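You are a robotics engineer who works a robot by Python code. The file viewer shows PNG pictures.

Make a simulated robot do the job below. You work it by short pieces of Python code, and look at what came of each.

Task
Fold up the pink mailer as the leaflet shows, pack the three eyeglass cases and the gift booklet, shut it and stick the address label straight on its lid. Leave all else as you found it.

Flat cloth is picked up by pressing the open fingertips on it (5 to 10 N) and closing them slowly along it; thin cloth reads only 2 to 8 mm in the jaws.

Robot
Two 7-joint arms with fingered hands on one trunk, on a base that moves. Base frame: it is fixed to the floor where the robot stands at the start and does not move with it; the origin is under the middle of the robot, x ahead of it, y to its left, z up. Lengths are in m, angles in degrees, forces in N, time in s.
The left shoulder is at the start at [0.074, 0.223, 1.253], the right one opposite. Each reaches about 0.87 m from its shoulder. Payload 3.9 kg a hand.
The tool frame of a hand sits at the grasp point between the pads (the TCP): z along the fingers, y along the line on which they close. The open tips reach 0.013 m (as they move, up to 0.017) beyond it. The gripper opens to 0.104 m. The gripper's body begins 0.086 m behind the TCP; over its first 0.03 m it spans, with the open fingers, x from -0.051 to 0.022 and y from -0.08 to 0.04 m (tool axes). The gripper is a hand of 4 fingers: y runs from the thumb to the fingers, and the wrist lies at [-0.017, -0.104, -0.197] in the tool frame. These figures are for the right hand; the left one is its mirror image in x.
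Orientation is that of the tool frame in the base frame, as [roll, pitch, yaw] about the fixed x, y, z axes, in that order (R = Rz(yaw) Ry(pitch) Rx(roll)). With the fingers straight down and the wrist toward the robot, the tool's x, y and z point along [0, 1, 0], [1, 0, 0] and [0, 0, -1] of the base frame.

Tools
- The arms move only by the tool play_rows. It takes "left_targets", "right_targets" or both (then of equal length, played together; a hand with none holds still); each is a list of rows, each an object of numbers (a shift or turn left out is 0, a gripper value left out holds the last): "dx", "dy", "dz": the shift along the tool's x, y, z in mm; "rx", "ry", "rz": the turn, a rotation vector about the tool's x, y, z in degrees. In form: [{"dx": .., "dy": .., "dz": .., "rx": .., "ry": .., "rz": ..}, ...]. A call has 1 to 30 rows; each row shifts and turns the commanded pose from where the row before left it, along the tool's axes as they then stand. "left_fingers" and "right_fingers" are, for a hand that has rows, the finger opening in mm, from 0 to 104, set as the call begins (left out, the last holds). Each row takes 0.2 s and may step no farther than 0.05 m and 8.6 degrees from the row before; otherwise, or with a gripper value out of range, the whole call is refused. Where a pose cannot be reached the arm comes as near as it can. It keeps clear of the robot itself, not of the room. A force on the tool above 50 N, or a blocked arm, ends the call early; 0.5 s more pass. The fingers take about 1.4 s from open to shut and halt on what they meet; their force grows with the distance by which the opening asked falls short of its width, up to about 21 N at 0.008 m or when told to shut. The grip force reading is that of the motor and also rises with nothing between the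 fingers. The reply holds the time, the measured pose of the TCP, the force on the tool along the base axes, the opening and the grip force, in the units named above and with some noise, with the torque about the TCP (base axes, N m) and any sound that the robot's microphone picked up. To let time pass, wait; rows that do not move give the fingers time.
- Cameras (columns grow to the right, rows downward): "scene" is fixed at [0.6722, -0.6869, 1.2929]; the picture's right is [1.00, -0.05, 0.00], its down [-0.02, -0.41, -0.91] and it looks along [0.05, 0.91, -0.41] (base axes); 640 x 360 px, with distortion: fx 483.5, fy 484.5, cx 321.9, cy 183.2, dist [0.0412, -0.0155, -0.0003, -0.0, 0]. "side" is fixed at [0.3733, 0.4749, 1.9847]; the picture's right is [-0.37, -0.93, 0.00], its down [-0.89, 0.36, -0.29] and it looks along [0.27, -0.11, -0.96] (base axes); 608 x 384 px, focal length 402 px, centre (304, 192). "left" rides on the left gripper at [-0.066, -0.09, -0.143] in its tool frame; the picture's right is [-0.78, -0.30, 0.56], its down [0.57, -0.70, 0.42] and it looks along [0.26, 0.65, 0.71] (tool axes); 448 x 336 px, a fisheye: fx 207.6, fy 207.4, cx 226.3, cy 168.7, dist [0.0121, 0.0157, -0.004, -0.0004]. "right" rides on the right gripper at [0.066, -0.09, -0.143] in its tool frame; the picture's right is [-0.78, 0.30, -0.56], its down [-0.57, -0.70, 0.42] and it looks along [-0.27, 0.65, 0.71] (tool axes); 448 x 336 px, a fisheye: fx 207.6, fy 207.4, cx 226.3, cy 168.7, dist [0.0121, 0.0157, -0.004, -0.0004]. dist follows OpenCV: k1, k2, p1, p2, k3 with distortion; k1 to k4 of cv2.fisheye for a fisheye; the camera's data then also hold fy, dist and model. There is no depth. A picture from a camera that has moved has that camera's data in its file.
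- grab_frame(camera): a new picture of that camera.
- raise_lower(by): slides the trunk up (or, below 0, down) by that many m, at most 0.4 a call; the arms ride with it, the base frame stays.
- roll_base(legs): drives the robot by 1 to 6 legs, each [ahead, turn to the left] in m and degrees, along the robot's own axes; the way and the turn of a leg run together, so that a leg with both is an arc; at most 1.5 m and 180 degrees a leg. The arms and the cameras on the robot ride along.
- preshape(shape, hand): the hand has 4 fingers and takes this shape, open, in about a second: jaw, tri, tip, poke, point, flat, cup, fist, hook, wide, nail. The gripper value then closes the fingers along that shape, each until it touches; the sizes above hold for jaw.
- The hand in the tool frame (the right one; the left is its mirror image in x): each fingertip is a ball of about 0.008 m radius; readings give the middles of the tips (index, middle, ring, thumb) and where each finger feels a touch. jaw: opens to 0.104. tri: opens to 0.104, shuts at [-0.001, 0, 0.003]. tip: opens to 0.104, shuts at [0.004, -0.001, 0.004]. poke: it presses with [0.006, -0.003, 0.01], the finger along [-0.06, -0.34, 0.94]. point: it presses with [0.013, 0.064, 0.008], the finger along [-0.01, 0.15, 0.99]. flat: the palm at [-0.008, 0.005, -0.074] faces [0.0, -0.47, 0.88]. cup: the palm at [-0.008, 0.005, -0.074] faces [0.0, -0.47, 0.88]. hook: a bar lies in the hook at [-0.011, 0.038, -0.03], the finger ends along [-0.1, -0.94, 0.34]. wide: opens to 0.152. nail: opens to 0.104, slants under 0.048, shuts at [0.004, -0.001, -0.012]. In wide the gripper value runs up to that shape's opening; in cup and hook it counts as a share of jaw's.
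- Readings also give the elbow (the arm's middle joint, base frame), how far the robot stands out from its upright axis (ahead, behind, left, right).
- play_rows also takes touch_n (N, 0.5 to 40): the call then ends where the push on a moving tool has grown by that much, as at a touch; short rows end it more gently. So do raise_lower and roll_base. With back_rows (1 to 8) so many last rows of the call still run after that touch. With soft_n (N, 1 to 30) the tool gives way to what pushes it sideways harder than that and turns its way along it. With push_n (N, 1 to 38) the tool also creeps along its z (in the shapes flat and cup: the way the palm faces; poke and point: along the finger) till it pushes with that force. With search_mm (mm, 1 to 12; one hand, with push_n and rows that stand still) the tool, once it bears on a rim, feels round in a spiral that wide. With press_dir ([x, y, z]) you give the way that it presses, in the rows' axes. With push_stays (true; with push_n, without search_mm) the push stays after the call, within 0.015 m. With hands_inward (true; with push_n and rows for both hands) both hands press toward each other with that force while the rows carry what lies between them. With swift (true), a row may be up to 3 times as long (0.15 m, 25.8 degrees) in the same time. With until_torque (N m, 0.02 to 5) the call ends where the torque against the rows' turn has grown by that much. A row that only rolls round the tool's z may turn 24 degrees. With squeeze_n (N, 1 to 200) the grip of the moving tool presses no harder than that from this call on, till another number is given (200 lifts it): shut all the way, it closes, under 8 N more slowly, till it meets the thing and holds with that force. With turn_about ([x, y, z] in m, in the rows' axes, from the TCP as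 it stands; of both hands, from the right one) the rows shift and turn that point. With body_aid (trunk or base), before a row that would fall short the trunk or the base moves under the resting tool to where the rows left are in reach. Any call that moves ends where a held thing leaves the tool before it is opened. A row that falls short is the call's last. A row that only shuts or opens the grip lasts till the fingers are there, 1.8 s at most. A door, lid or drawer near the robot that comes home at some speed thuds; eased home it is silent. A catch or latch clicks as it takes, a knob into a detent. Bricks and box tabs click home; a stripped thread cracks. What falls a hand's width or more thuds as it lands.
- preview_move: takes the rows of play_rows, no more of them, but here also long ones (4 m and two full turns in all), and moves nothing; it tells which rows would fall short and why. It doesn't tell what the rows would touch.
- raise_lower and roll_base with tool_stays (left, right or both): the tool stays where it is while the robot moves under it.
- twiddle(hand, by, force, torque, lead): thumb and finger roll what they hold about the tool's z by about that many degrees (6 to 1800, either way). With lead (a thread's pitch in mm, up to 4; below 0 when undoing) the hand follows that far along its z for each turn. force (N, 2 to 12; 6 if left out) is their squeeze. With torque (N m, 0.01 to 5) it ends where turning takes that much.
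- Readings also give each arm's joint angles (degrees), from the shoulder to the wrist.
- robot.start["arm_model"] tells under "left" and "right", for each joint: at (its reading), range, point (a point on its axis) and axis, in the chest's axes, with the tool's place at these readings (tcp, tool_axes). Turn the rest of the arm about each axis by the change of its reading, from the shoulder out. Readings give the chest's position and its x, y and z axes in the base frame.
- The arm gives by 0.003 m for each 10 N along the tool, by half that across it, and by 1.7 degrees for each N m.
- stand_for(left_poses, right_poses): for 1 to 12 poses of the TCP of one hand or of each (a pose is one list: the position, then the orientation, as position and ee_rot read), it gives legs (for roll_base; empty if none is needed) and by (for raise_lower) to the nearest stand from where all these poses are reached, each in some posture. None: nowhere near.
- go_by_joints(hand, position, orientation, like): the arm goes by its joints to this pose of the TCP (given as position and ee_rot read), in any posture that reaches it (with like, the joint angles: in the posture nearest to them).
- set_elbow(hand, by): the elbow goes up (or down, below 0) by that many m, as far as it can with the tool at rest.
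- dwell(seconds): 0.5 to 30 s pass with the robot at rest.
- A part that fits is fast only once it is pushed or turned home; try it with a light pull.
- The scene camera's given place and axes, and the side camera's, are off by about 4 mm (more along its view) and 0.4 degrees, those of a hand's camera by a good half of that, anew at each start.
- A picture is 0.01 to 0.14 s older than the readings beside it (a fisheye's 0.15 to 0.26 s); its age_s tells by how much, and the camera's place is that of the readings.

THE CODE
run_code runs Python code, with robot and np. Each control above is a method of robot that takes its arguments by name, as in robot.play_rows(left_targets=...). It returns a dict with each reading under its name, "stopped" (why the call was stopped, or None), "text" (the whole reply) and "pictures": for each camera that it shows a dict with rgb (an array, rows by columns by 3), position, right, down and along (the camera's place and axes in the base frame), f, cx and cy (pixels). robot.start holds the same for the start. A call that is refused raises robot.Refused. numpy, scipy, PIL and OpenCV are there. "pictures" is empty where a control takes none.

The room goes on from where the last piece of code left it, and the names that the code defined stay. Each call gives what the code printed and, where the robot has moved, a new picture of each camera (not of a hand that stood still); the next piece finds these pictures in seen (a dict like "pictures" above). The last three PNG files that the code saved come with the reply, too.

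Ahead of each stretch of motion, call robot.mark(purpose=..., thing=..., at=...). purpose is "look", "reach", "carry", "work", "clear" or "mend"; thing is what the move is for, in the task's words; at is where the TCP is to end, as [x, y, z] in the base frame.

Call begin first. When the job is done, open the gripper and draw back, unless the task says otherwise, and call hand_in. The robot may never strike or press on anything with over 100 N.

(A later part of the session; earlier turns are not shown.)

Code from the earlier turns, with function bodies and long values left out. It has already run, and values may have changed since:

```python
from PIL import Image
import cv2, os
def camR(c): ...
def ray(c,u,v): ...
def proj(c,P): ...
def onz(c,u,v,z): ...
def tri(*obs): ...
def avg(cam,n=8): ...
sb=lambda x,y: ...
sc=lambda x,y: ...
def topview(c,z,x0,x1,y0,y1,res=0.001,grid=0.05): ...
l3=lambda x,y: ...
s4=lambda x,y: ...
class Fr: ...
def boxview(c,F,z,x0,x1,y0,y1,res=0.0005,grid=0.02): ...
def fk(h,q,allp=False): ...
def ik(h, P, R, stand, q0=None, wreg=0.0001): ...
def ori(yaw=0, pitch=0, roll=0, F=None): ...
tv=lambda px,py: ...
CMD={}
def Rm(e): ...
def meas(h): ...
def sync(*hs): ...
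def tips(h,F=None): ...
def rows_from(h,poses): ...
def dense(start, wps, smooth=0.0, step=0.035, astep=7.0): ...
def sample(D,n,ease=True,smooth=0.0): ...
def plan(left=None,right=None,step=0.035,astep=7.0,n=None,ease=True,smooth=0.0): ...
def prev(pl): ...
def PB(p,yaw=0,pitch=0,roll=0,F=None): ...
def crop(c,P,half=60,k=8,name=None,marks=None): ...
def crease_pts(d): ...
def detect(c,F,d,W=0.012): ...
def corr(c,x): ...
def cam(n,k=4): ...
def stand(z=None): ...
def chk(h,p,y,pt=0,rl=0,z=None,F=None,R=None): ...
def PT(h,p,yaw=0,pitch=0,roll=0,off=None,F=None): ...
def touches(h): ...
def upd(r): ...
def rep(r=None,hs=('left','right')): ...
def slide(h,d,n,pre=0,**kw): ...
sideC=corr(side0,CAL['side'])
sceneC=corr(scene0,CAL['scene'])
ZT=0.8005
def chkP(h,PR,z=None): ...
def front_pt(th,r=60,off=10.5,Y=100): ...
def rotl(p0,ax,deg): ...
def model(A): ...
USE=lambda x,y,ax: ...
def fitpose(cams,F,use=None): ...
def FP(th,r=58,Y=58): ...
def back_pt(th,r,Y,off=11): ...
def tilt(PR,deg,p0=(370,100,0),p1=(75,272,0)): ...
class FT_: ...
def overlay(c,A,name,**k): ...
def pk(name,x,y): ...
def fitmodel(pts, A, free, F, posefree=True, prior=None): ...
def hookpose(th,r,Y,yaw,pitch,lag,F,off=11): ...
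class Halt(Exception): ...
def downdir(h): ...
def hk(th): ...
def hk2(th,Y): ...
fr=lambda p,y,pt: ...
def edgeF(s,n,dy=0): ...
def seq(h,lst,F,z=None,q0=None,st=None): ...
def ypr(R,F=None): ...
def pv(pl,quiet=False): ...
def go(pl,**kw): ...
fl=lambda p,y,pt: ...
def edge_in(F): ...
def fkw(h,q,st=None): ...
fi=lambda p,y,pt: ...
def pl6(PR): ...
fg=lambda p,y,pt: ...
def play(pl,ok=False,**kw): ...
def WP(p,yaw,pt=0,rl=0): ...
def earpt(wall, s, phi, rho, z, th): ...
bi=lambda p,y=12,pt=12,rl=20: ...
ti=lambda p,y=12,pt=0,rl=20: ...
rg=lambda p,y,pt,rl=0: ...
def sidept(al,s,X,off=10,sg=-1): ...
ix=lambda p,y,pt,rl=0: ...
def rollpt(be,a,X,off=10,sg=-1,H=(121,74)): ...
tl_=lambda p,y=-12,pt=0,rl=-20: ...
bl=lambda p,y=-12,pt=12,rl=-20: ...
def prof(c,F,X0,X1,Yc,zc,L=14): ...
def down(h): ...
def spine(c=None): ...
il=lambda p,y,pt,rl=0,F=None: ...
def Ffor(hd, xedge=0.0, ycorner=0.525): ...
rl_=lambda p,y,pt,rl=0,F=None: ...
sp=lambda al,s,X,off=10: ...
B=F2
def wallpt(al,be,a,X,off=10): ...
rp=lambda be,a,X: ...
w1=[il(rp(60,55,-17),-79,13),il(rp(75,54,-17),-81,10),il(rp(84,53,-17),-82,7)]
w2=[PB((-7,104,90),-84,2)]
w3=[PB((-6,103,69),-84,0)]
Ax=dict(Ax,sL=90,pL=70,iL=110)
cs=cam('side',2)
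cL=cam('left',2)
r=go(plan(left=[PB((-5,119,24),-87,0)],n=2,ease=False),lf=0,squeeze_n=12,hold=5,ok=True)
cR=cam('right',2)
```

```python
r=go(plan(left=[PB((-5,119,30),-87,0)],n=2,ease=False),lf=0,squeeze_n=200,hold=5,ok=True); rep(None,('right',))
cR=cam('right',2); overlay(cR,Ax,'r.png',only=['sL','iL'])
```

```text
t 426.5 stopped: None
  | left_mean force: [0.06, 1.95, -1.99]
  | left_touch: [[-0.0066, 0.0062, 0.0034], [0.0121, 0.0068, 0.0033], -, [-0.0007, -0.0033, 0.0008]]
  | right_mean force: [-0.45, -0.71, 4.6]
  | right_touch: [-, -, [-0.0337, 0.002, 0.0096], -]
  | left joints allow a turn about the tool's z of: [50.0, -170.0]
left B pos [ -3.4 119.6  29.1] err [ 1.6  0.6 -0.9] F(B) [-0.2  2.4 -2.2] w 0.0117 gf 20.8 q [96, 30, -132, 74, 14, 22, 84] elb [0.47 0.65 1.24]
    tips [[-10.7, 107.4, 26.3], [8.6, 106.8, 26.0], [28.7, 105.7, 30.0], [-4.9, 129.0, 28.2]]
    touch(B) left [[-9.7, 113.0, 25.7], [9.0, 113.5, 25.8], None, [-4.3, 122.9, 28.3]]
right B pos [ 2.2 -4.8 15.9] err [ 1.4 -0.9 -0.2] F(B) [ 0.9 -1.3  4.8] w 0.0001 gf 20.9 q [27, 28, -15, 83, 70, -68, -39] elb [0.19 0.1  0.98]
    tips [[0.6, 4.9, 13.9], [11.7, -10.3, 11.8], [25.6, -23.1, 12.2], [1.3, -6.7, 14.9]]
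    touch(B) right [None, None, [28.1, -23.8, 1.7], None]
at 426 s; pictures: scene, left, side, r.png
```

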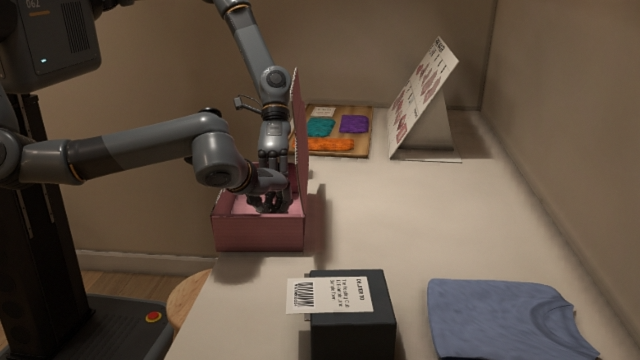

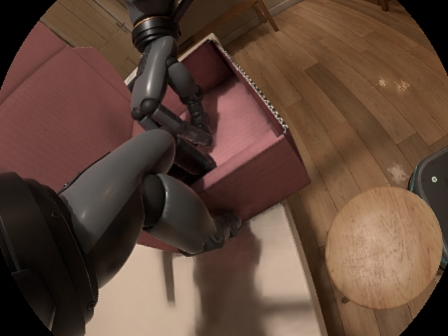

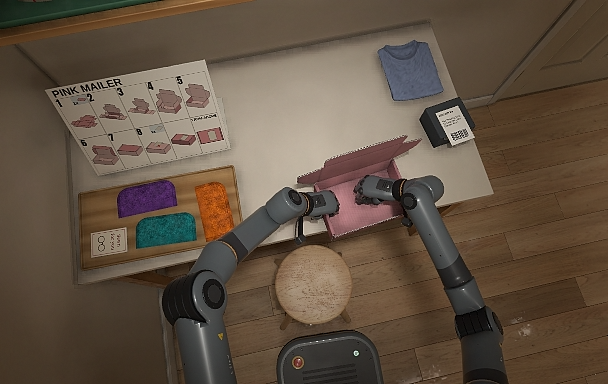

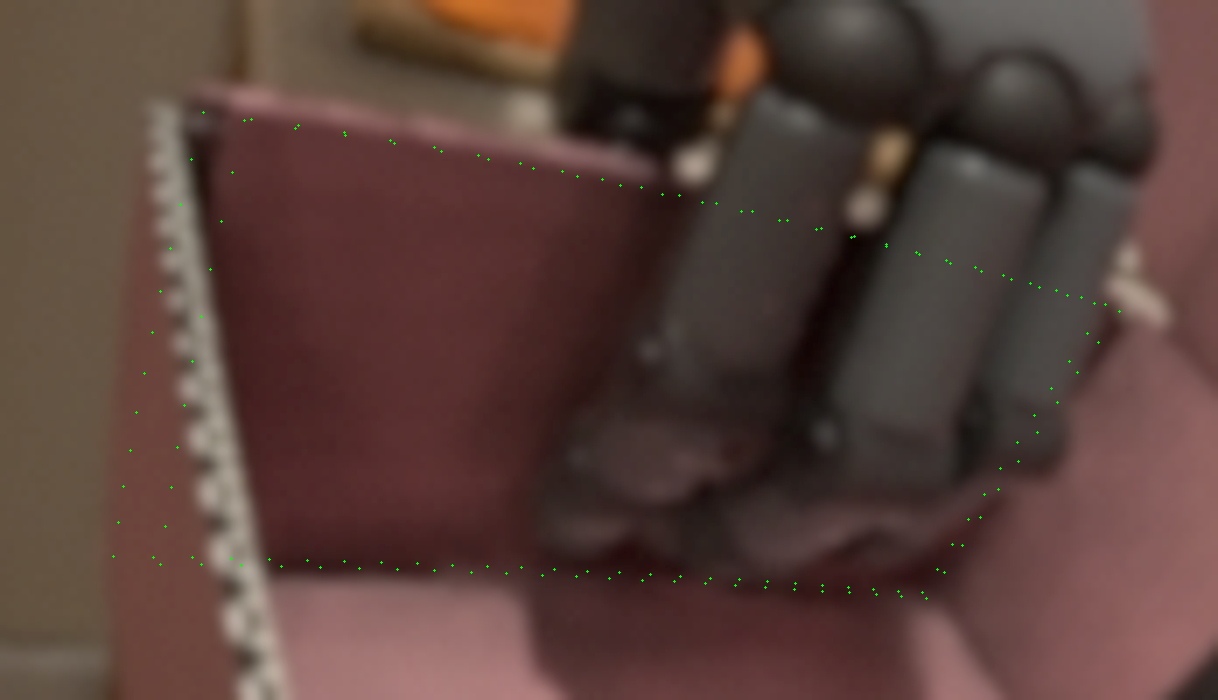

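```python
sync()
F4=Fr(0.678,0.283,-11.0,ZT)
def carry(h,F,dz=0):
    P,R=CMD[h]; return (F.w(B.b(P)+[0,0,dz/1000]),F.R@B.R.T@R)
pl=plan(left=[carry('left',F4,-1.5)],right=[carry('right',F4,-0.5)],n=7)
robot.mark(purpose='carry',thing='mailer, back onto the table',at=pl['left'][-1][0].tolist())
r=go(pl,show=False); B=F4; rep(r)
cs=cam('side',3); overlay(cs,Ax,'s.png',only=['floor','sL','iL','f','b','sR']); cR=cam('right',2); overlay(cR,Ax,'r.png',only=['sL','iL','f']); cc=cam('scene',3); overlay(cc,Ax,'c.png',only=['floor','f','sR','b'])
```

```text
t 428.3 stopped: None
  | left_touch: [[-0.0065, 0.006, 0.0032], [0.0119, 0.0084, 0.0025], [0.0309, 0.01, 0.0001], [-0.0004, -0.002, 0.0015]]
  | right_touch: [-, -, [-0.0343, 0.0022, 0.0094], -]
  | left joints allow a turn about the tool's z of: [10.0, -170.0]
  | right joints allow a turn about the tool's z of: [140.0, -40.0]
left B pos [ -4.7 118.8  28.2] err [-1.2 -0.8  0.6] F(B) [ 0.6 -1.8 -1.2] w 0.0102 gf 21.0 q [85, 32, -129, 48, 5, 48, 78] elb [0.47 0.67 1.18]
    tips [[-12.0, 106.6, 25.5], [7.4, 105.9, 25.1], [26.5, 104.4, 27.8], [-4.7, 126.6, 27.5]]
right B pos [ 1.6 -2.1 16.3] err [-0.6  2.6  0.9] F(B) [-0.5  0.8  4.6] w 0.0001 gf 20.7 q [35, 18, -23, 74, 58, -58, -26] elb [0.24 0.15 0.99]
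    tips [[-0.1, 7.5, 14.3], [11.1, -7.6, 12.1], [25.1, -20.3, 12.5], [0.7, -4.1, 15.3]]
    touch(B) left [[-10.8, 112.4, 25.0], [7.7, 111.1, 25.7], [26.8, 110.5, 28.1], [-5.2, 120.8, 26.7]]
    touch(B) right [None, None, [28.1, -21.2, 2.1], None]
at 428 s; pictures: scene, right, left, side, s.png, r.png, c.png
```

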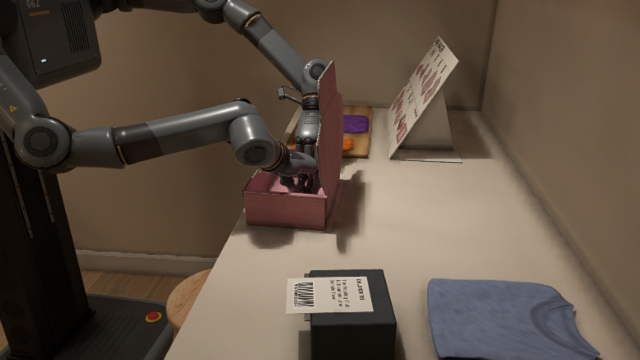

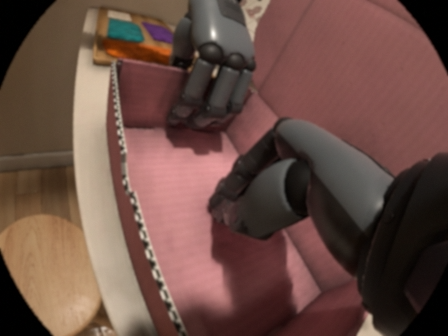

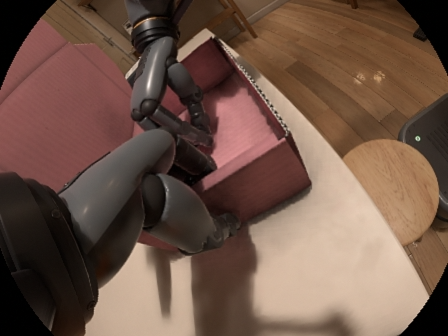

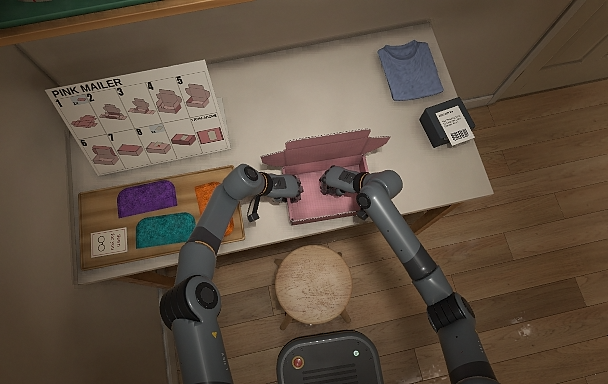

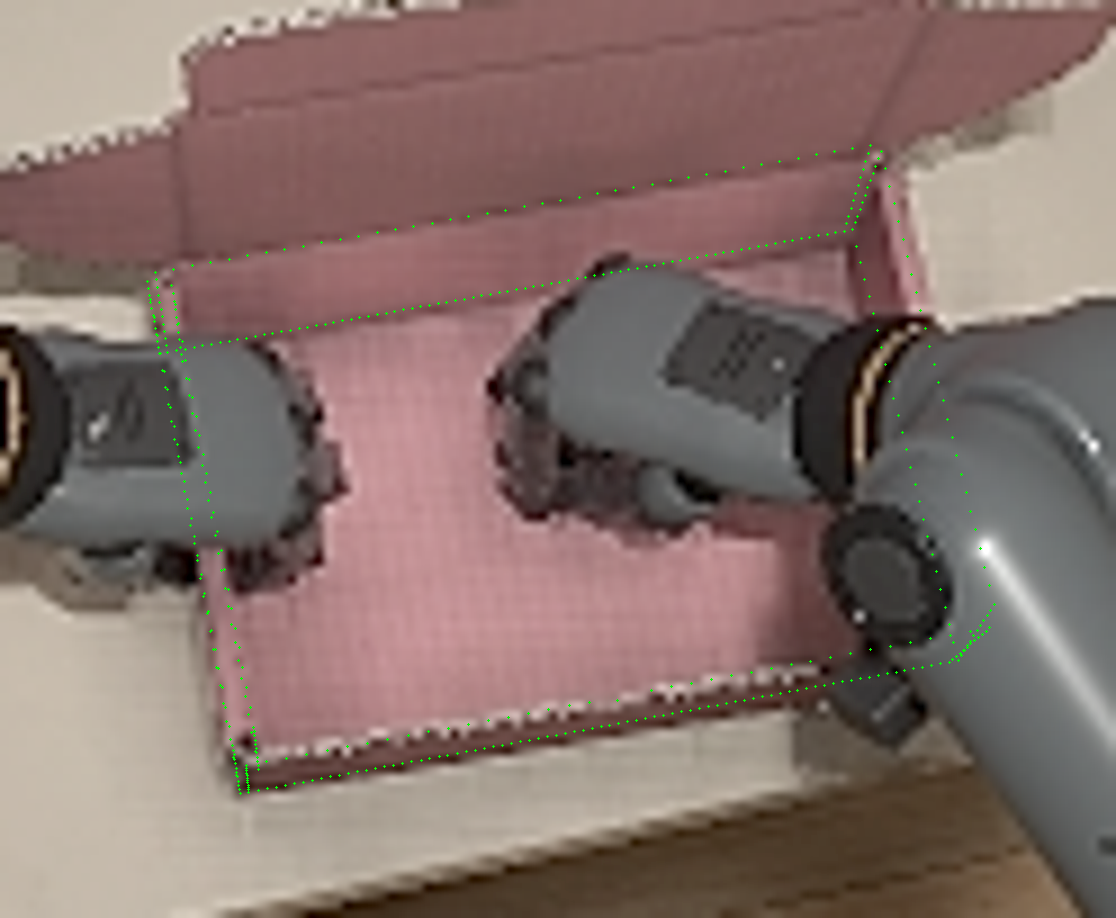

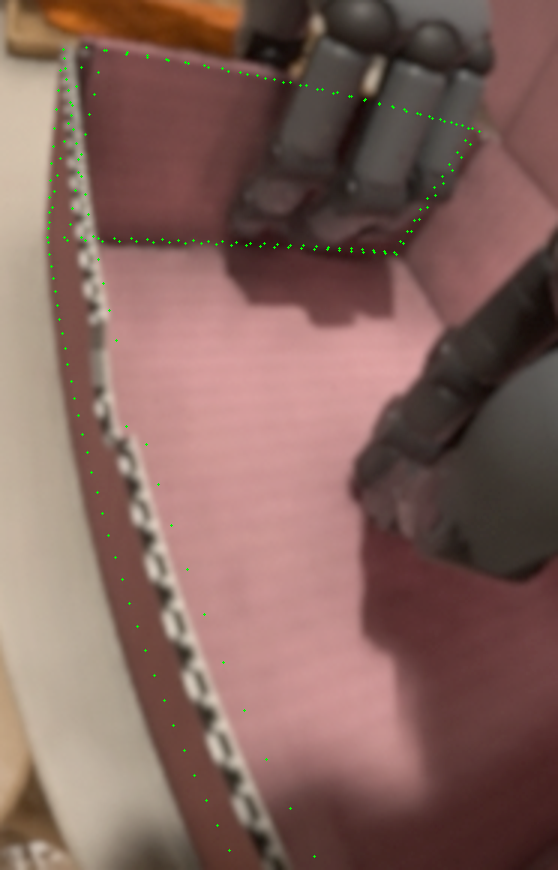

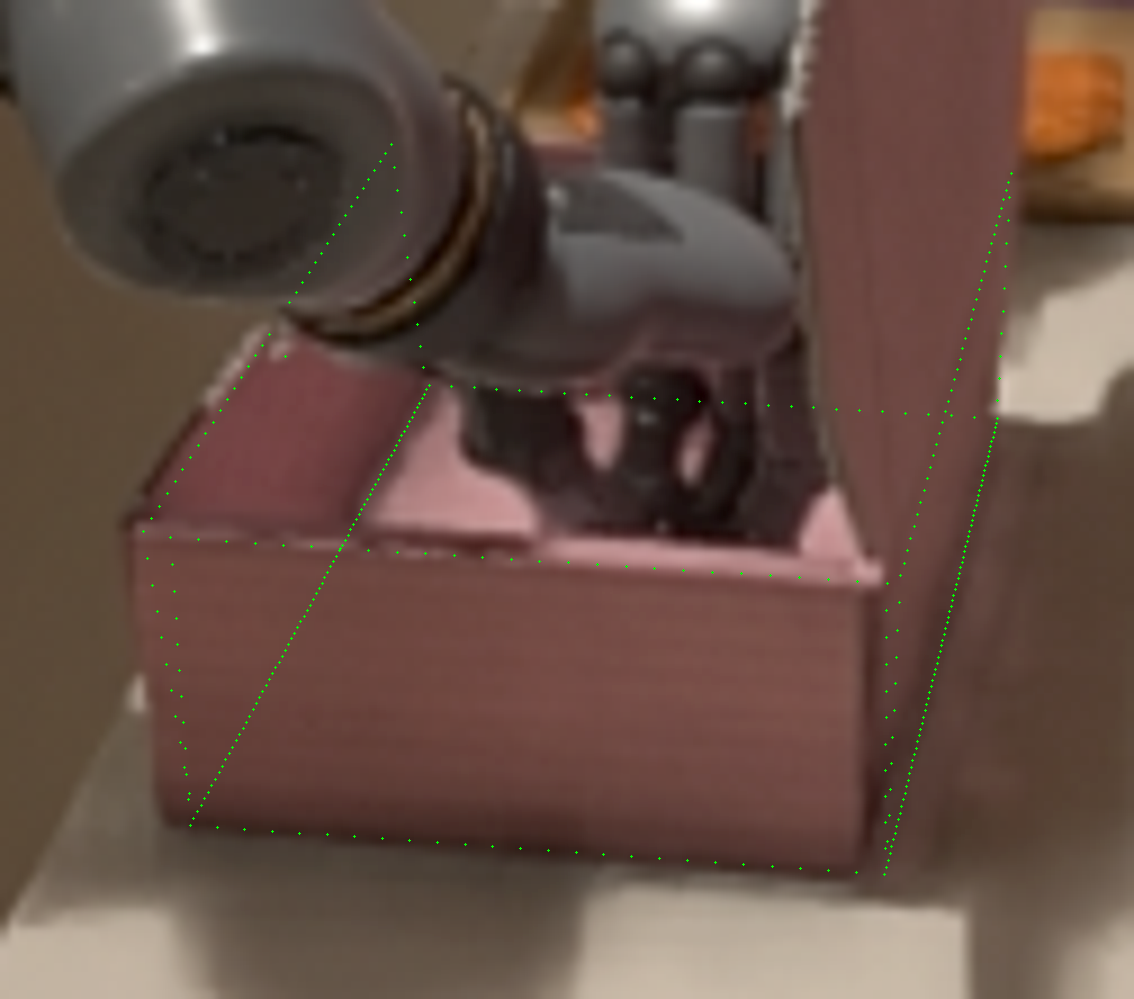

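```python
sync()
wr=[PB((-4,0,60),40,8),PB((-35,45,108),25,16),PB((-58,112,104),12,18),PB((-58,114,91),12,18)]
P,R=CMD['left']
pl=plan(right=wr,left=[(P+B.R@np.array([0,0.002,-0.002]),R)],step=0.028,smooth=0.5)
robot.mark(purpose='work',thing='press the left inner panel tabs into their slots',at=PB((-58,114,84))[0].tolist())
r=go(pl)
cR=cam('right',2); overlay(cR,Ax,'r.png',only=['sL','iL']); cL=cam('left',2); overlay(cL,Ax,'l.png',only=['sL','iL'])
```

```text
t 430.6 stopped: None
  | left_touch: [[-0.0073, 0.0058, 0.0042], [0.0114, 0.0069, 0.0028], [0.0312, 0.0087, -0.0008], [-0.0013, -0.0035, 0.0014]]
  | left joints allow a turn about the tool's z of: [10.0, -70.0]
  | right joints allow a turn about the tool's z of: [40.0, -230.0]
left B pos [ -2.2 122.2  28.1] err [2.5 1.4 1.9] F(B) [0.1 0.3 3.2] w 0.0093 gf 21.4 q [83, 32, -124, 46, -1, 49, 81] elb [0.47 0.67 1.18]
    tips [[-9.1, 110.3, 24.5], [9.9, 109.4, 25.0], [29.8, 109.2, 28.6], [-3.2, 131.1, 26.2]]
right B pos [-56.6 110.6  88.7] err [ 1.4 -3.4 -2.3] F(B) [ 0.5 -0.7  0. ] w 0.0001 gf 21.0 q [28, 11, -48, 96, -10, -64, 48] elb [0.21 0.2  0.95]
    tips [[-52.0, 119.2, 86.2], [-51.7, 100.2, 86.6], [-48.0, 82.0, 90.0], [-58.4, 109.4, 87.6]]
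    touch(B) left [[-9.1, 116.0, 23.9], [9.6, 116.0, 25.3], [29.5, 115.3, 28.9], [-3.7, 125.6, 26.7]]
at 431 s; pictures: scene, right, side, r.png, l.png
```

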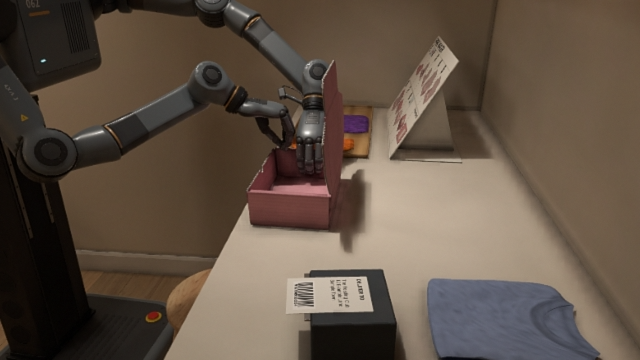

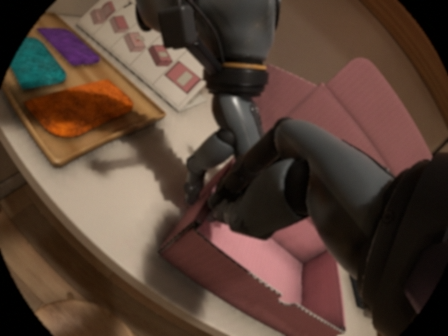

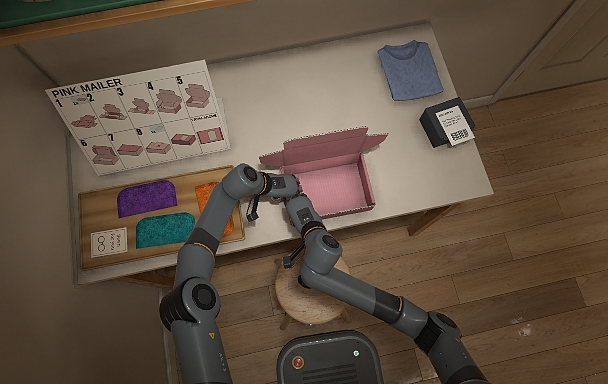

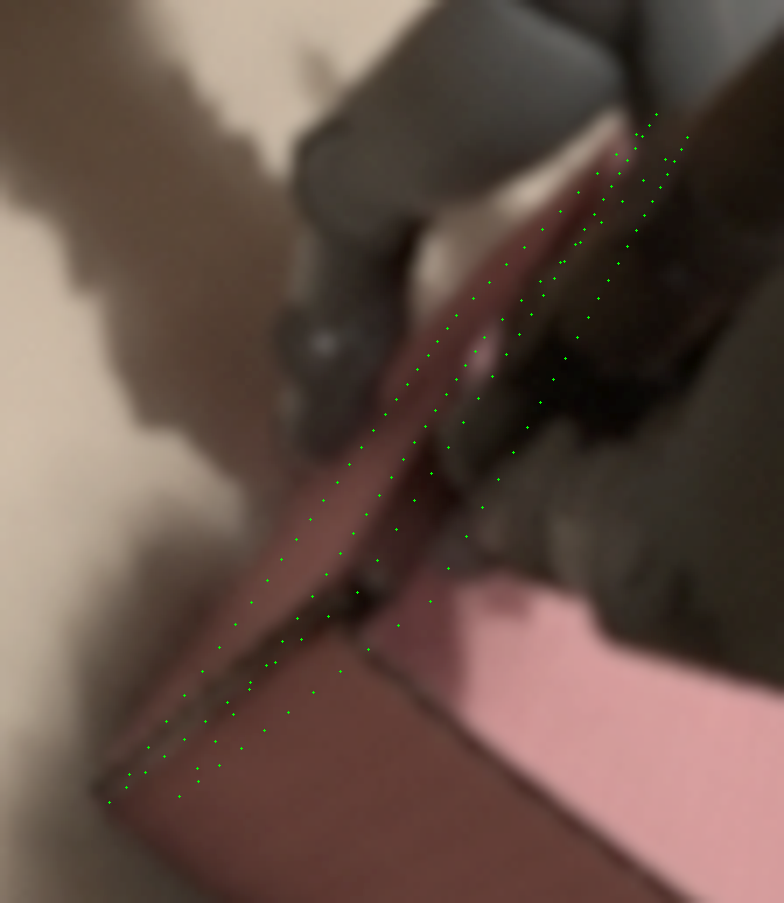

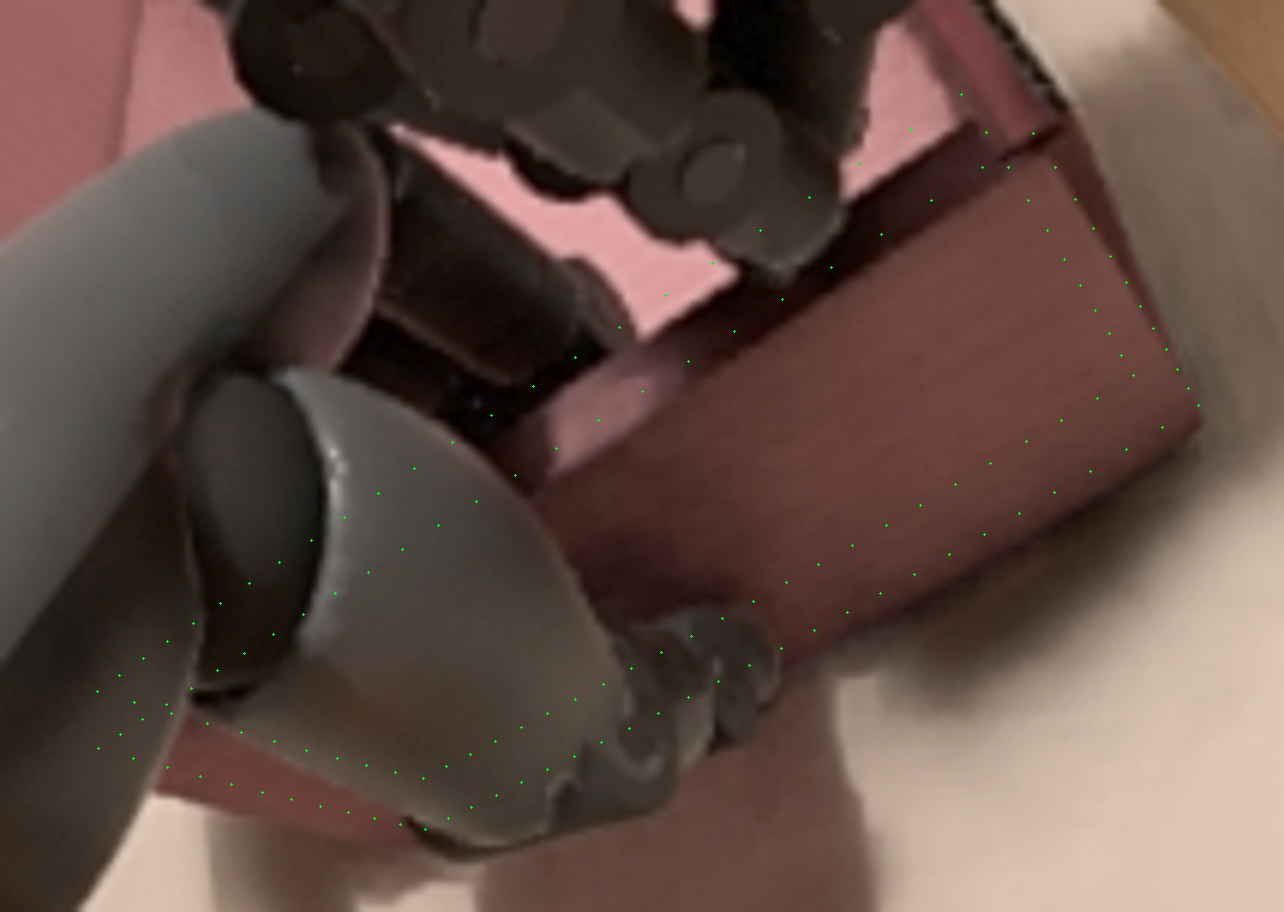

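```python
sync()
P,R=CMD['right']
r=go(plan(right=[(P+B.R@np.array([0,0.0065,0.001]),R)],n=2,ease=False),show=False)
r=play({'right':[CMD['right']]*7},push_n=26,press_dir=down('right')); rep(None,('left',))
if 'heard' not in r:
    r=play({'left':[CMD['left']]*6},lf=0,squeeze_n=3,ok=True); rep(None,('right',))
cL=cam('left',2); overlay(cL,Ax,'l.png',only=['sL','iL'])
```

```text
t 432.9 stopped: None
  | left_mean force: [4.07, 1.9, 0.43]
  | left_touch: [[-0.0068, 0.0057, 0.0039], [0.0115, 0.007, 0.003], [0.0315, 0.0076, 0.0009], [0.0004, -0.0029, 0.001]]
  | right_mean force: [-4.84, -2.57, 17.49]
  | right_touch: [-, -, -, [0.0012, -0.0001, 0.0075]]
  | right joints allow a turn about the tool's z of: [50.0, -230.0]
  | heard: click, click
right B pos [-61.  119.9  86.1] err [0. 0. 0.] F(B) [-5.  -3.4 25.8] w 0.0001 gf 20.9 q [30, 13, -51, 96, -10, -63, 53] elb [0.21 0.19 0.95]
    tips [[-56.9, 127.6, 84.2], [-53.3, 110.4, 83.4], [-52.4, 91.2, 87.3], [-60.3, 119.1, 86.7]]
    touch(B) right [None, None, None, [-59.0, 121.6, 79.0]]
left B pos [ -3.2 123.6  27.6] err [-1.1  1.3 -0.5] F(B) [ 4.9  3.5 -0.6] w 0.0094 gf 20.8 q [82, 32, -124, 45, -1, 49, 81] elb [0.47 0.68 1.18]
    tips [[-10.1, 111.6, 23.9], [8.9, 110.8, 24.5], [28.8, 110.5, 28.2], [-4.3, 132.4, 25.7]]
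    touch(B) left [[-9.7, 117.5, 23.7], [8.7, 117.3, 24.6], [28.7, 117.8, 26.8], [-3.0, 126.5, 26.6]]
at 433 s; pictures: scene, right, side, l.png
```

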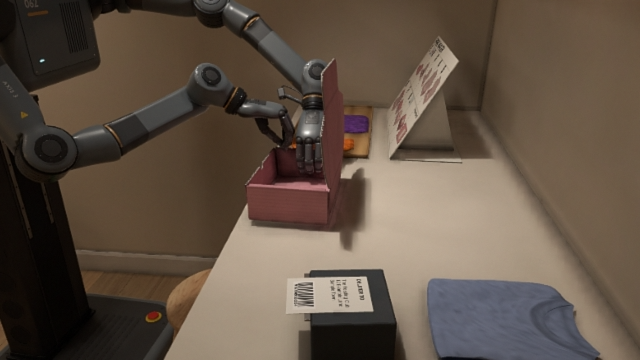

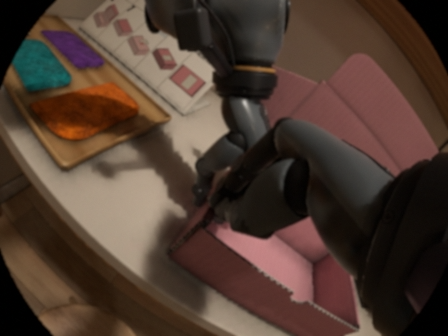

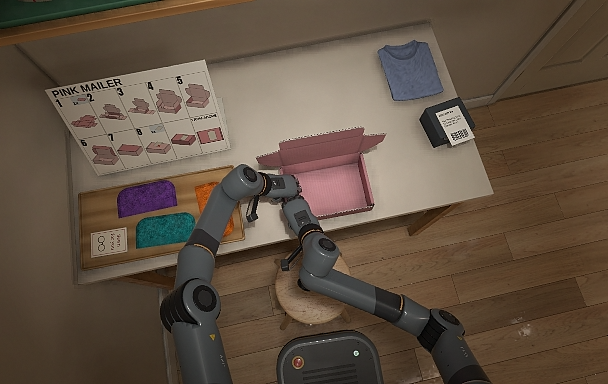

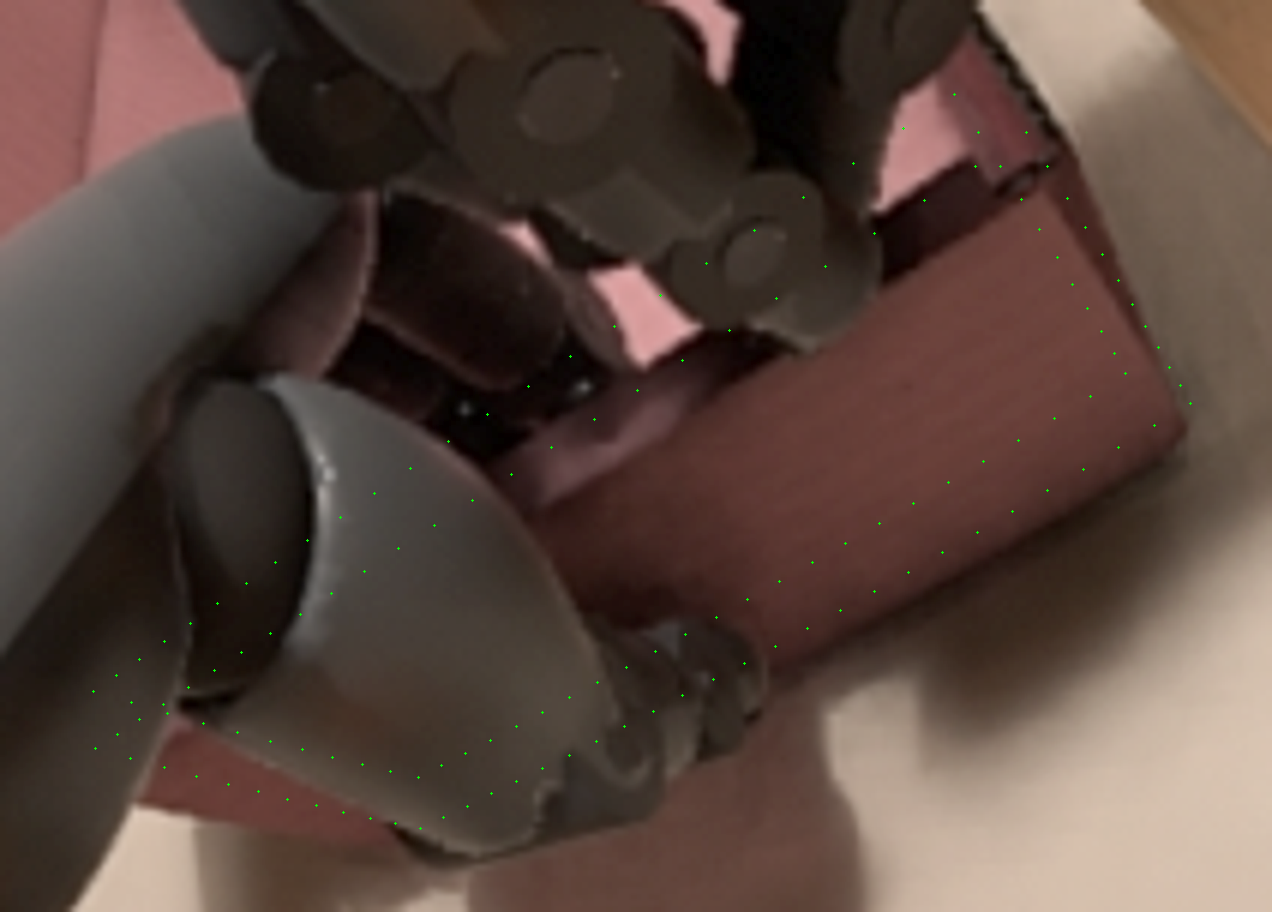

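```python
cR=cam('right',10)
crop(cR,np.array([0.75,0.66,0.82]),half=80,k=8,name='r.png')
a,_=crop(sceneC,np.array([0.77,0.72,0.82]),half=50,k=12,name='c.png')
```

```text
at 433 s; pictures: r.png, c.png
```

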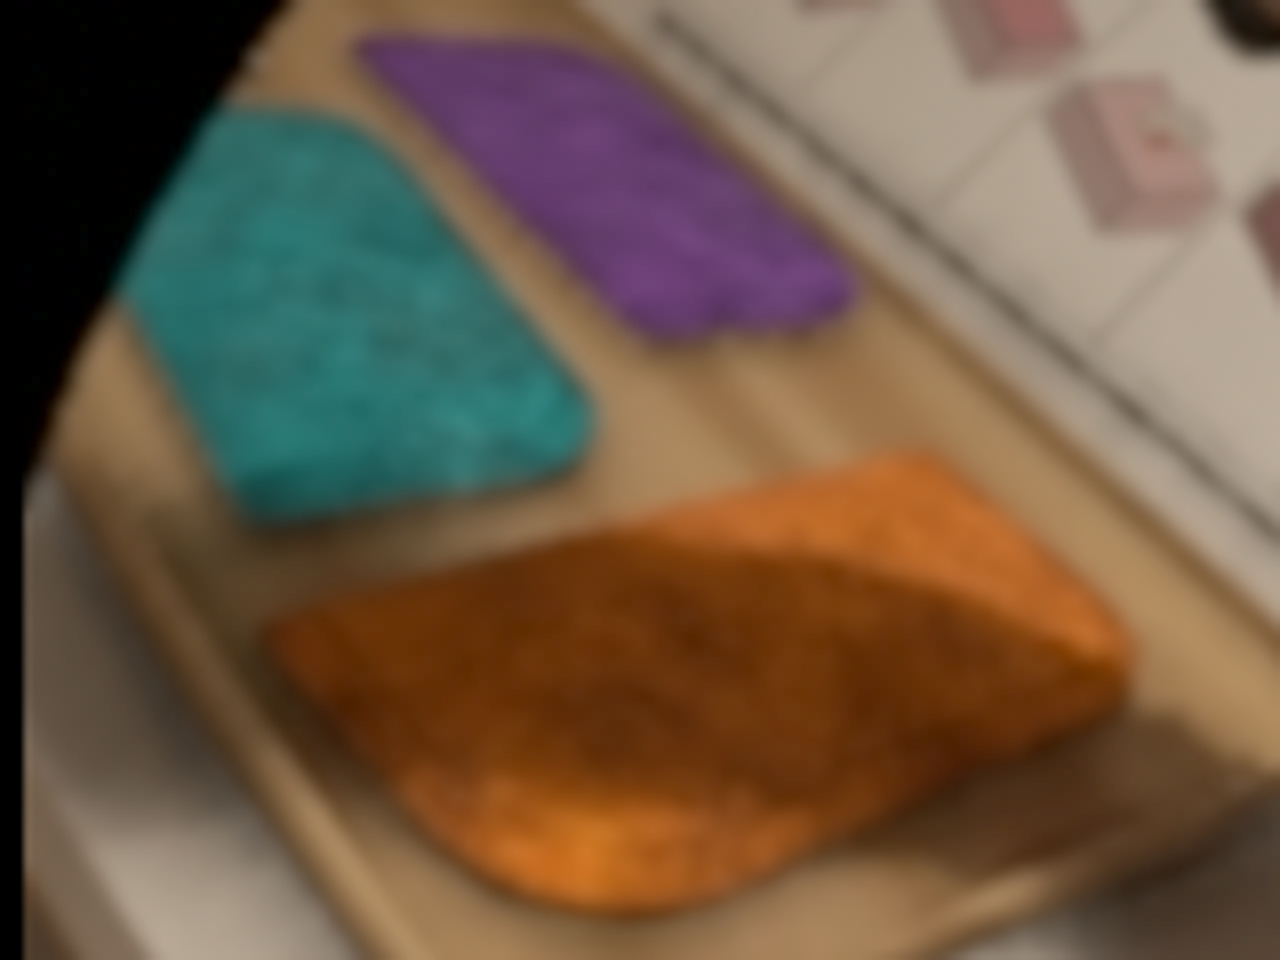

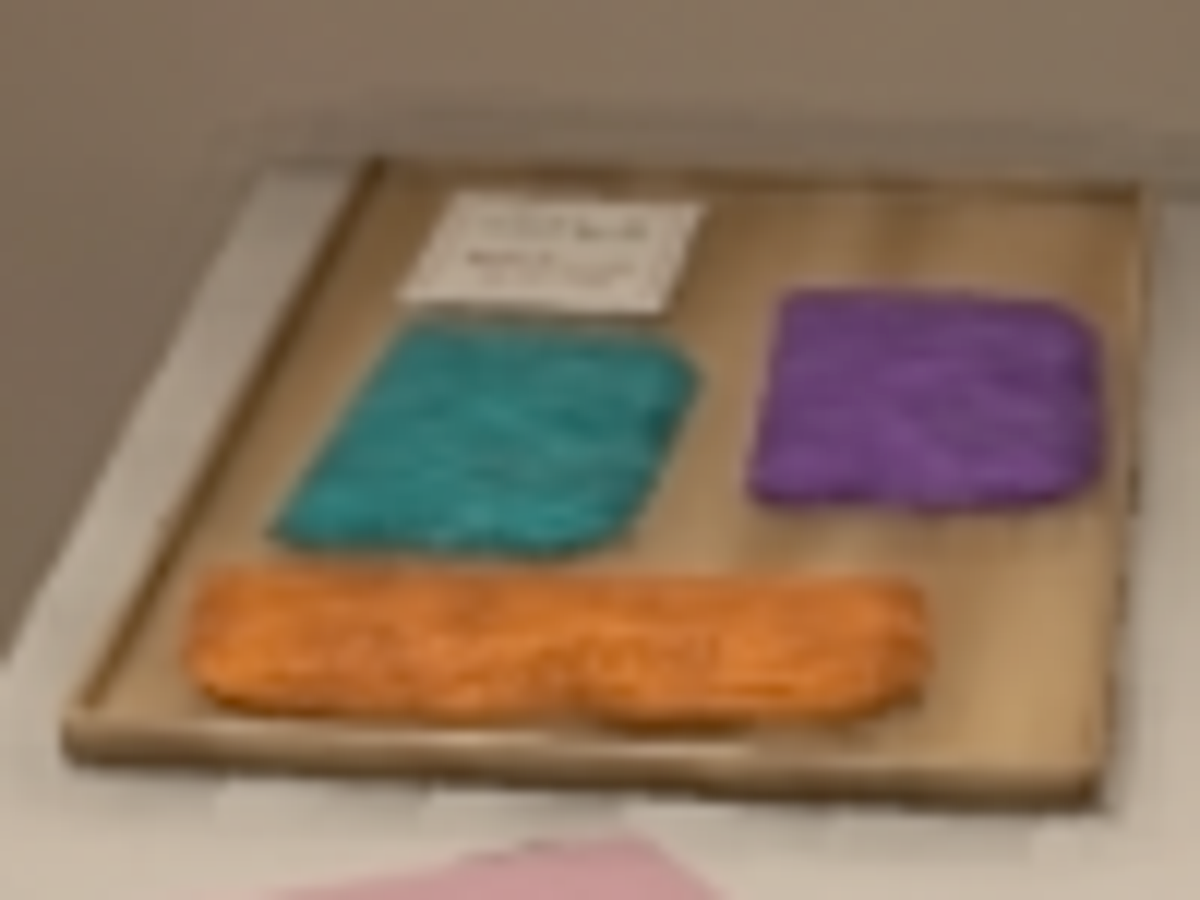

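```python
_,iR=crop(cR,np.array([0.75,0.66,0.82]),half=80,k=8); _,iC=crop(sceneC,np.array([0.77,0.72,0.82]),half=50,k=12)
def oc(c,i,x,y): return (c,i[0]+x/i[2]-.5,i[1]+y/i[2]-.5)
def ot(x,y):
    u,v=proj(sideC,[0.98-y*0.0005,1.08-x*0.0005,0.825])[0]; return (sideC,u,v)
obs={'tealFR':((775,598),(272,538),(255,518)),'tealFL':((436,519),(415,322),None),'orFL':((826,631),(200,572),(265,635)),'orBL':((860,287),(920,582),(925,455)),'puFR':((731,357),(750,490),(655,340)),'puFL':((386,304),(783,292),(358,45)),
'bkFR':((381,517),(400,300),None),'bkBR':((414,372),(663,313),None),'bkBL':((212,332),(708,203),None),'bkFL':((180,474),(458,193),None),'trFR':((1038,698),(65,720),None),'trBR':((1122,238),(1105,768),None),'trFL':((113,522),(368,158),None),'trBL':((200,65),(1150,185),None)}
TP={}
for k,(t,c,r_) in obs.items():
    o=[ot(*t),oc(sceneC,iC,*c)]+([oc(cR,iR,*r_)] if r_ else [])
    p,e=tri(*o); TP[k]=p; print(k,p.round(4),round((p[2]-ZT)*1000,1),(np.array(e)*1000).round(1))
```

```text
tealFR [0.6853 0.6955 0.8095] 9.0 [0.3 0.6 0.8]
tealFL [0.7262 0.867  0.8108] 10.3 [1.4 1.4]
orFL [0.668  0.6687 0.8097] 9.2 [0.8 0.9 1. ]
orBL [0.8431 0.6522 0.8095] 9.0 [0.4 0.6 0.3]
puFR [0.8073 0.7159 0.8117] 11.2 [1.6 0.7 1.9]
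puFL [0.8342 0.8894 0.8112] 10.7 [2.6 1.9 3.9]
bkFR [0.7252 0.8949 0.8093] 8.8 [0.9 0.9]
bkBR [0.7984 0.8781 0.8097] 9.2 [1. 1.]
bkBL [0.8188 0.9798 0.8115] 11.0 [0.3 0.3]
bkFL [0.7462 0.9959 0.8111] 10.6 [1.1 1.1]
trFR [0.6349 0.562  0.8123] 11.8 [1.1 1.1]
trBR [0.8681 0.5195 0.8122] 11.7 [1.7 1.7]
trFL [0.7209 1.0288 0.8131] 12.6 [1.6 1.6]
trBL [0.9518 0.9847 0.8139] 13.4 [1. 1.]
at 433 s; pictures: none, as the robot has not moved
```

```python
res=0.0005; x0,x1,y0,y1=0.60,0.98,0.48,1.06
im=topview(sideC,0.8105,x0,x1,y0,y1,res=res,grid=0)
hsv=cv2.cvtColor(cv2.GaussianBlur(im,(0,0),2),cv2.COLOR_RGB2HSV).astype(int); H_,S_,V_=hsv[...,0],hsv[...,1],hsv[...,2]
masks={'orange':(H_<17)&(H_>5)&(S_>175),'teal':(H_>65)&(H_<100)&(S_>90),'purple':(H_>125)&(H_<165)&(S_>70),'booklet':(S_<75)&(V_>110)}
IT={}; vis=(255*(im/255.)**0.8).astype(np.uint8)
seed={'orange':(0.75,0.615),'teal':(0.75,0.77),'purple':(0.86,0.8),'booklet':(0.772,0.937)}
for k,m in masks.items():
    m=cv2.morphologyEx(m.astype(np.uint8),cv2.MORPH_CLOSE,np.ones((9,9)))
    n,lab=cv2.connectedComponents(m); l=lab[int((x1-seed[k][0])/res),int((y1-seed[k][1])/res)]
    ys,xs=np.nonzero(lab==l); (cx,cy),(w,h),a=cv2.minAreaRect(np.stack([xs,ys],1).astype(np.float32))
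    bx=cv2.boxPoints(((cx,cy),(w,h),a)); cv2.polylines(vis,[bx.astype(int)],True,(0,255,0),1)
    W=np.stack([x1-bx[:,1]*res,y1-bx[:,0]*res],1); e1=W[1]-W[0]; e2=W[2]-W[1]
    sh,lg=(e1,e2) if np.linalg.norm(e1)<np.linalg.norm(e2) else (e2,e1)
    hd=np.degrees(np.arctan2(sh[1],sh[0])); hd=(hd+135)%180-135
    IT[k]=dict(c=W.mean(0),yaw=hd,w=np.linalg.norm(sh),l=np.linalg.norm(lg)); print(k,W.mean(0).round(4),round(hd,1),round(np.linalg.norm(sh)*1000,1),round(np.linalg.norm(lg)*1000,1))
Image.fromarray(vis).save('t.png')
for cz in (1.195,1.12):
    for k,v in IT.items():
        P_,R_=WP([*v['c'],0.818],v['yaw']); q,e,ea,pts=ik('left',P_,R_,stand(cz),np.array([45,25,-30,70,30,-60,10.])); print(cz,k,q.round(),round(e*1000,1),round(ea,1),pts[3].round(2))
```

```text
orange [0.7527 0.6122] -95.1 94.9 179.3
teal [0.7478 0.7668] -13.2 88.9 175.2
purple [0.8641 0.7946] -8.5 89.8 175.5
booklet [0.772  0.9329] -11.4 73.2 104.5
1.195 orange [ 52.  29. -13.  38.  71. -86. -84.] 0.0 0.0 [0.43 0.72 1.07]
1.195 teal [ 15.  42.  -7.  85.  38. -60.   7.] 0.0 0.0 [0.3  0.84 0.99]
1.195 purple [ 49.  38. -20.  33.  50. -46.  -7.] 0.0 0.0 [0.42 0.77 1.08]
1.195 booklet [ 24.  50.   0.  57.  57. -55. -19.] 0.0 0.0 [0.34 0.86 1.04]
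1.12 orange [ 50.  33. -11.  53.  73. -93. -74.] 0.0 0.0 [0.43 0.74 1.  ]
1.12 teal [ 18.  43.  -1.  92.  39. -70.   8.] 0.0 0.0 [0.31 0.85 0.93]
1.12 purple [ 46.  43. -15.  49.  46. -58.  -0.] 0.0 0.0 [0.41 0.79 1.01]
1.12 booklet [ 24.  53.   5.  66.  55. -65. -15.] 0.0 0.0 [0.34 0.88 0.98]
at 433 s; pictures: t.png
```

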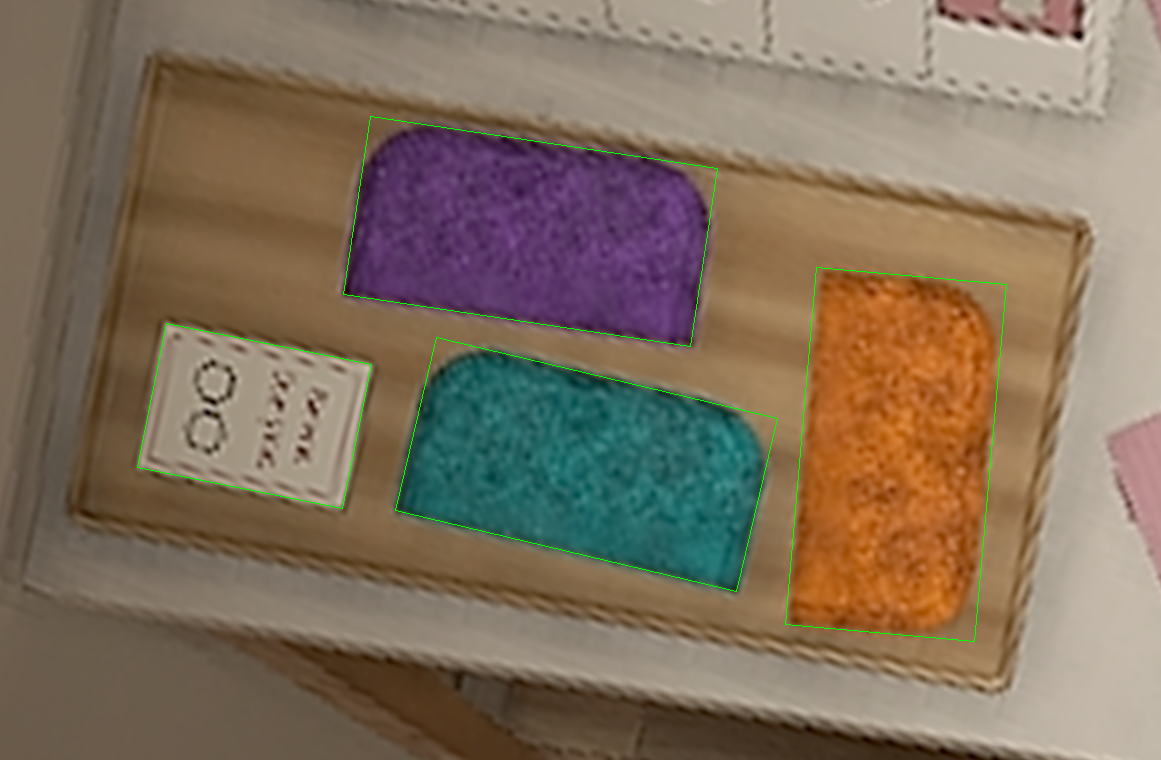

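```python
sync()
P,R=CMD['right']; CMD['right']=(P+np.array([0,0,-0.007]),R)
robot.mark(purpose='clear',thing='left wall of the mailer',at=(P+[0,0,0.03]).tolist())
r=go(plan(right=[(P+B.R@np.array([-0.008,-0.006,0.028]),R)],n=3,ease=False),show=False)
o=IT['orange']; Pl,Rl=CMD['left']
wl=[(Pl+[0,0,0.03],Rl),(Pl+[0,0,0.078],Rl),WP([*o['c'],0.905],o['yaw'])]
wr=[PB((-85,20,150),22,16),PB((-75,-165,230),36,12)]
pl=plan(left=wl,right=wr,step=0.03,smooth=0.5)
pl['left']=[CMD['left']]+pl['left']; pl['right']=pl['right']+[pl['right'][-1]]
robot.mark(purpose='reach',thing='orange eyeglass case',at=[*o['c'],0.816])
r=go(pl,lf=102,squeeze_n=200)
r=upd(robot.raise_lower(by=-0.06)); sync(); rep(r)
cL=cam('left',4); cs=cam('side',4); cc=cam('scene',4)
Image.fromarray(cv2.resize((255*(cL['rgb']/255.)**0.8).astype(np.uint8),None,fx=3,fy=3,interpolation=cv2.INTER_CUBIC)).save('l.png')
Ax=dict(f=87,b=87,lid=5,sL=90,pL=90,iL=90,sR=90,pR=90,iR=90,efL=90,ebL=90,efR=90,ebR=90)
overlay(cs,Ax,'s.png',only=['floor','f','b','sL','sR','lid','t','dL','dR']); overlay(cc,Ax,'c.png',only=['floor','f','b','sR','lid','t','dR'])
```

```text
t 437.6 stopped: None
  | left joints allow a turn about the tool's z of: [10.0, -60.0]
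  | right joints allow a turn about the tool's z of: [90.0, -180.0]
left B pos [  9.9 334.7 104. ] err [-0.6 -2.7 -0.5] F(B) [0.1 0.8 0.3] w 0.0974 gf 0.1 q [82, 52, -123, 42, -4, 68, 73] elb [0.46 0.77 1.21]
    tips [[3.5, 279.7, 99.9], [27.2, 277.0, 99.1], [50.1, 280.0, 103.7], [3.3, 393.5, 103.4]]
right B pos [ -72.3 -165.5  221.9] err [ 2.7 -0.5 -8.1] F(B) [ 0.9 -0.8 -1.1] w 0.0001 gf 21.6 q [25, 53, -11, 115, 66, -69, 0] elb [0.14 0.01 1.05]
    tips [[-71.9, -157.0, 219.2], [-63.3, -172.4, 218.8], [-52.9, -188.3, 222.9], [-72.4, -167.2, 220.7]]
t 438.9 stopped: None
left B pos [  9.9 333.9  44.6] err [0. 0. 0.] F(B) [ 0.8  0.8 -0.3] w 0.0974 gf 0.1 q [82, 52, -123, 42, -5, 68, 73] elb [0.45 0.77 1.15]
    tips [[3.5, 278.8, 40.5], [27.1, 276.1, 39.7], [50.1, 279.2, 44.3], [3.3, 392.7, 44.0]]
right B pos [ -72.1 -165.5  163.8] err [0. 0. 0.] F(B) [0.4 0.4 0.2] w 0.0001 gf 20.9 q [25, 54, -11, 115, 66, -69, 0] elb [0.14 0.01 0.99]
    tips [[-71.7, -157.0, 161.1], [-63.1, -172.3, 160.7], [-52.7, -188.2, 164.8], [-72.2, -167.1, 162.6]]
at 439 s; pictures: scene, right, left, side, l.png, s.png, c.png
```

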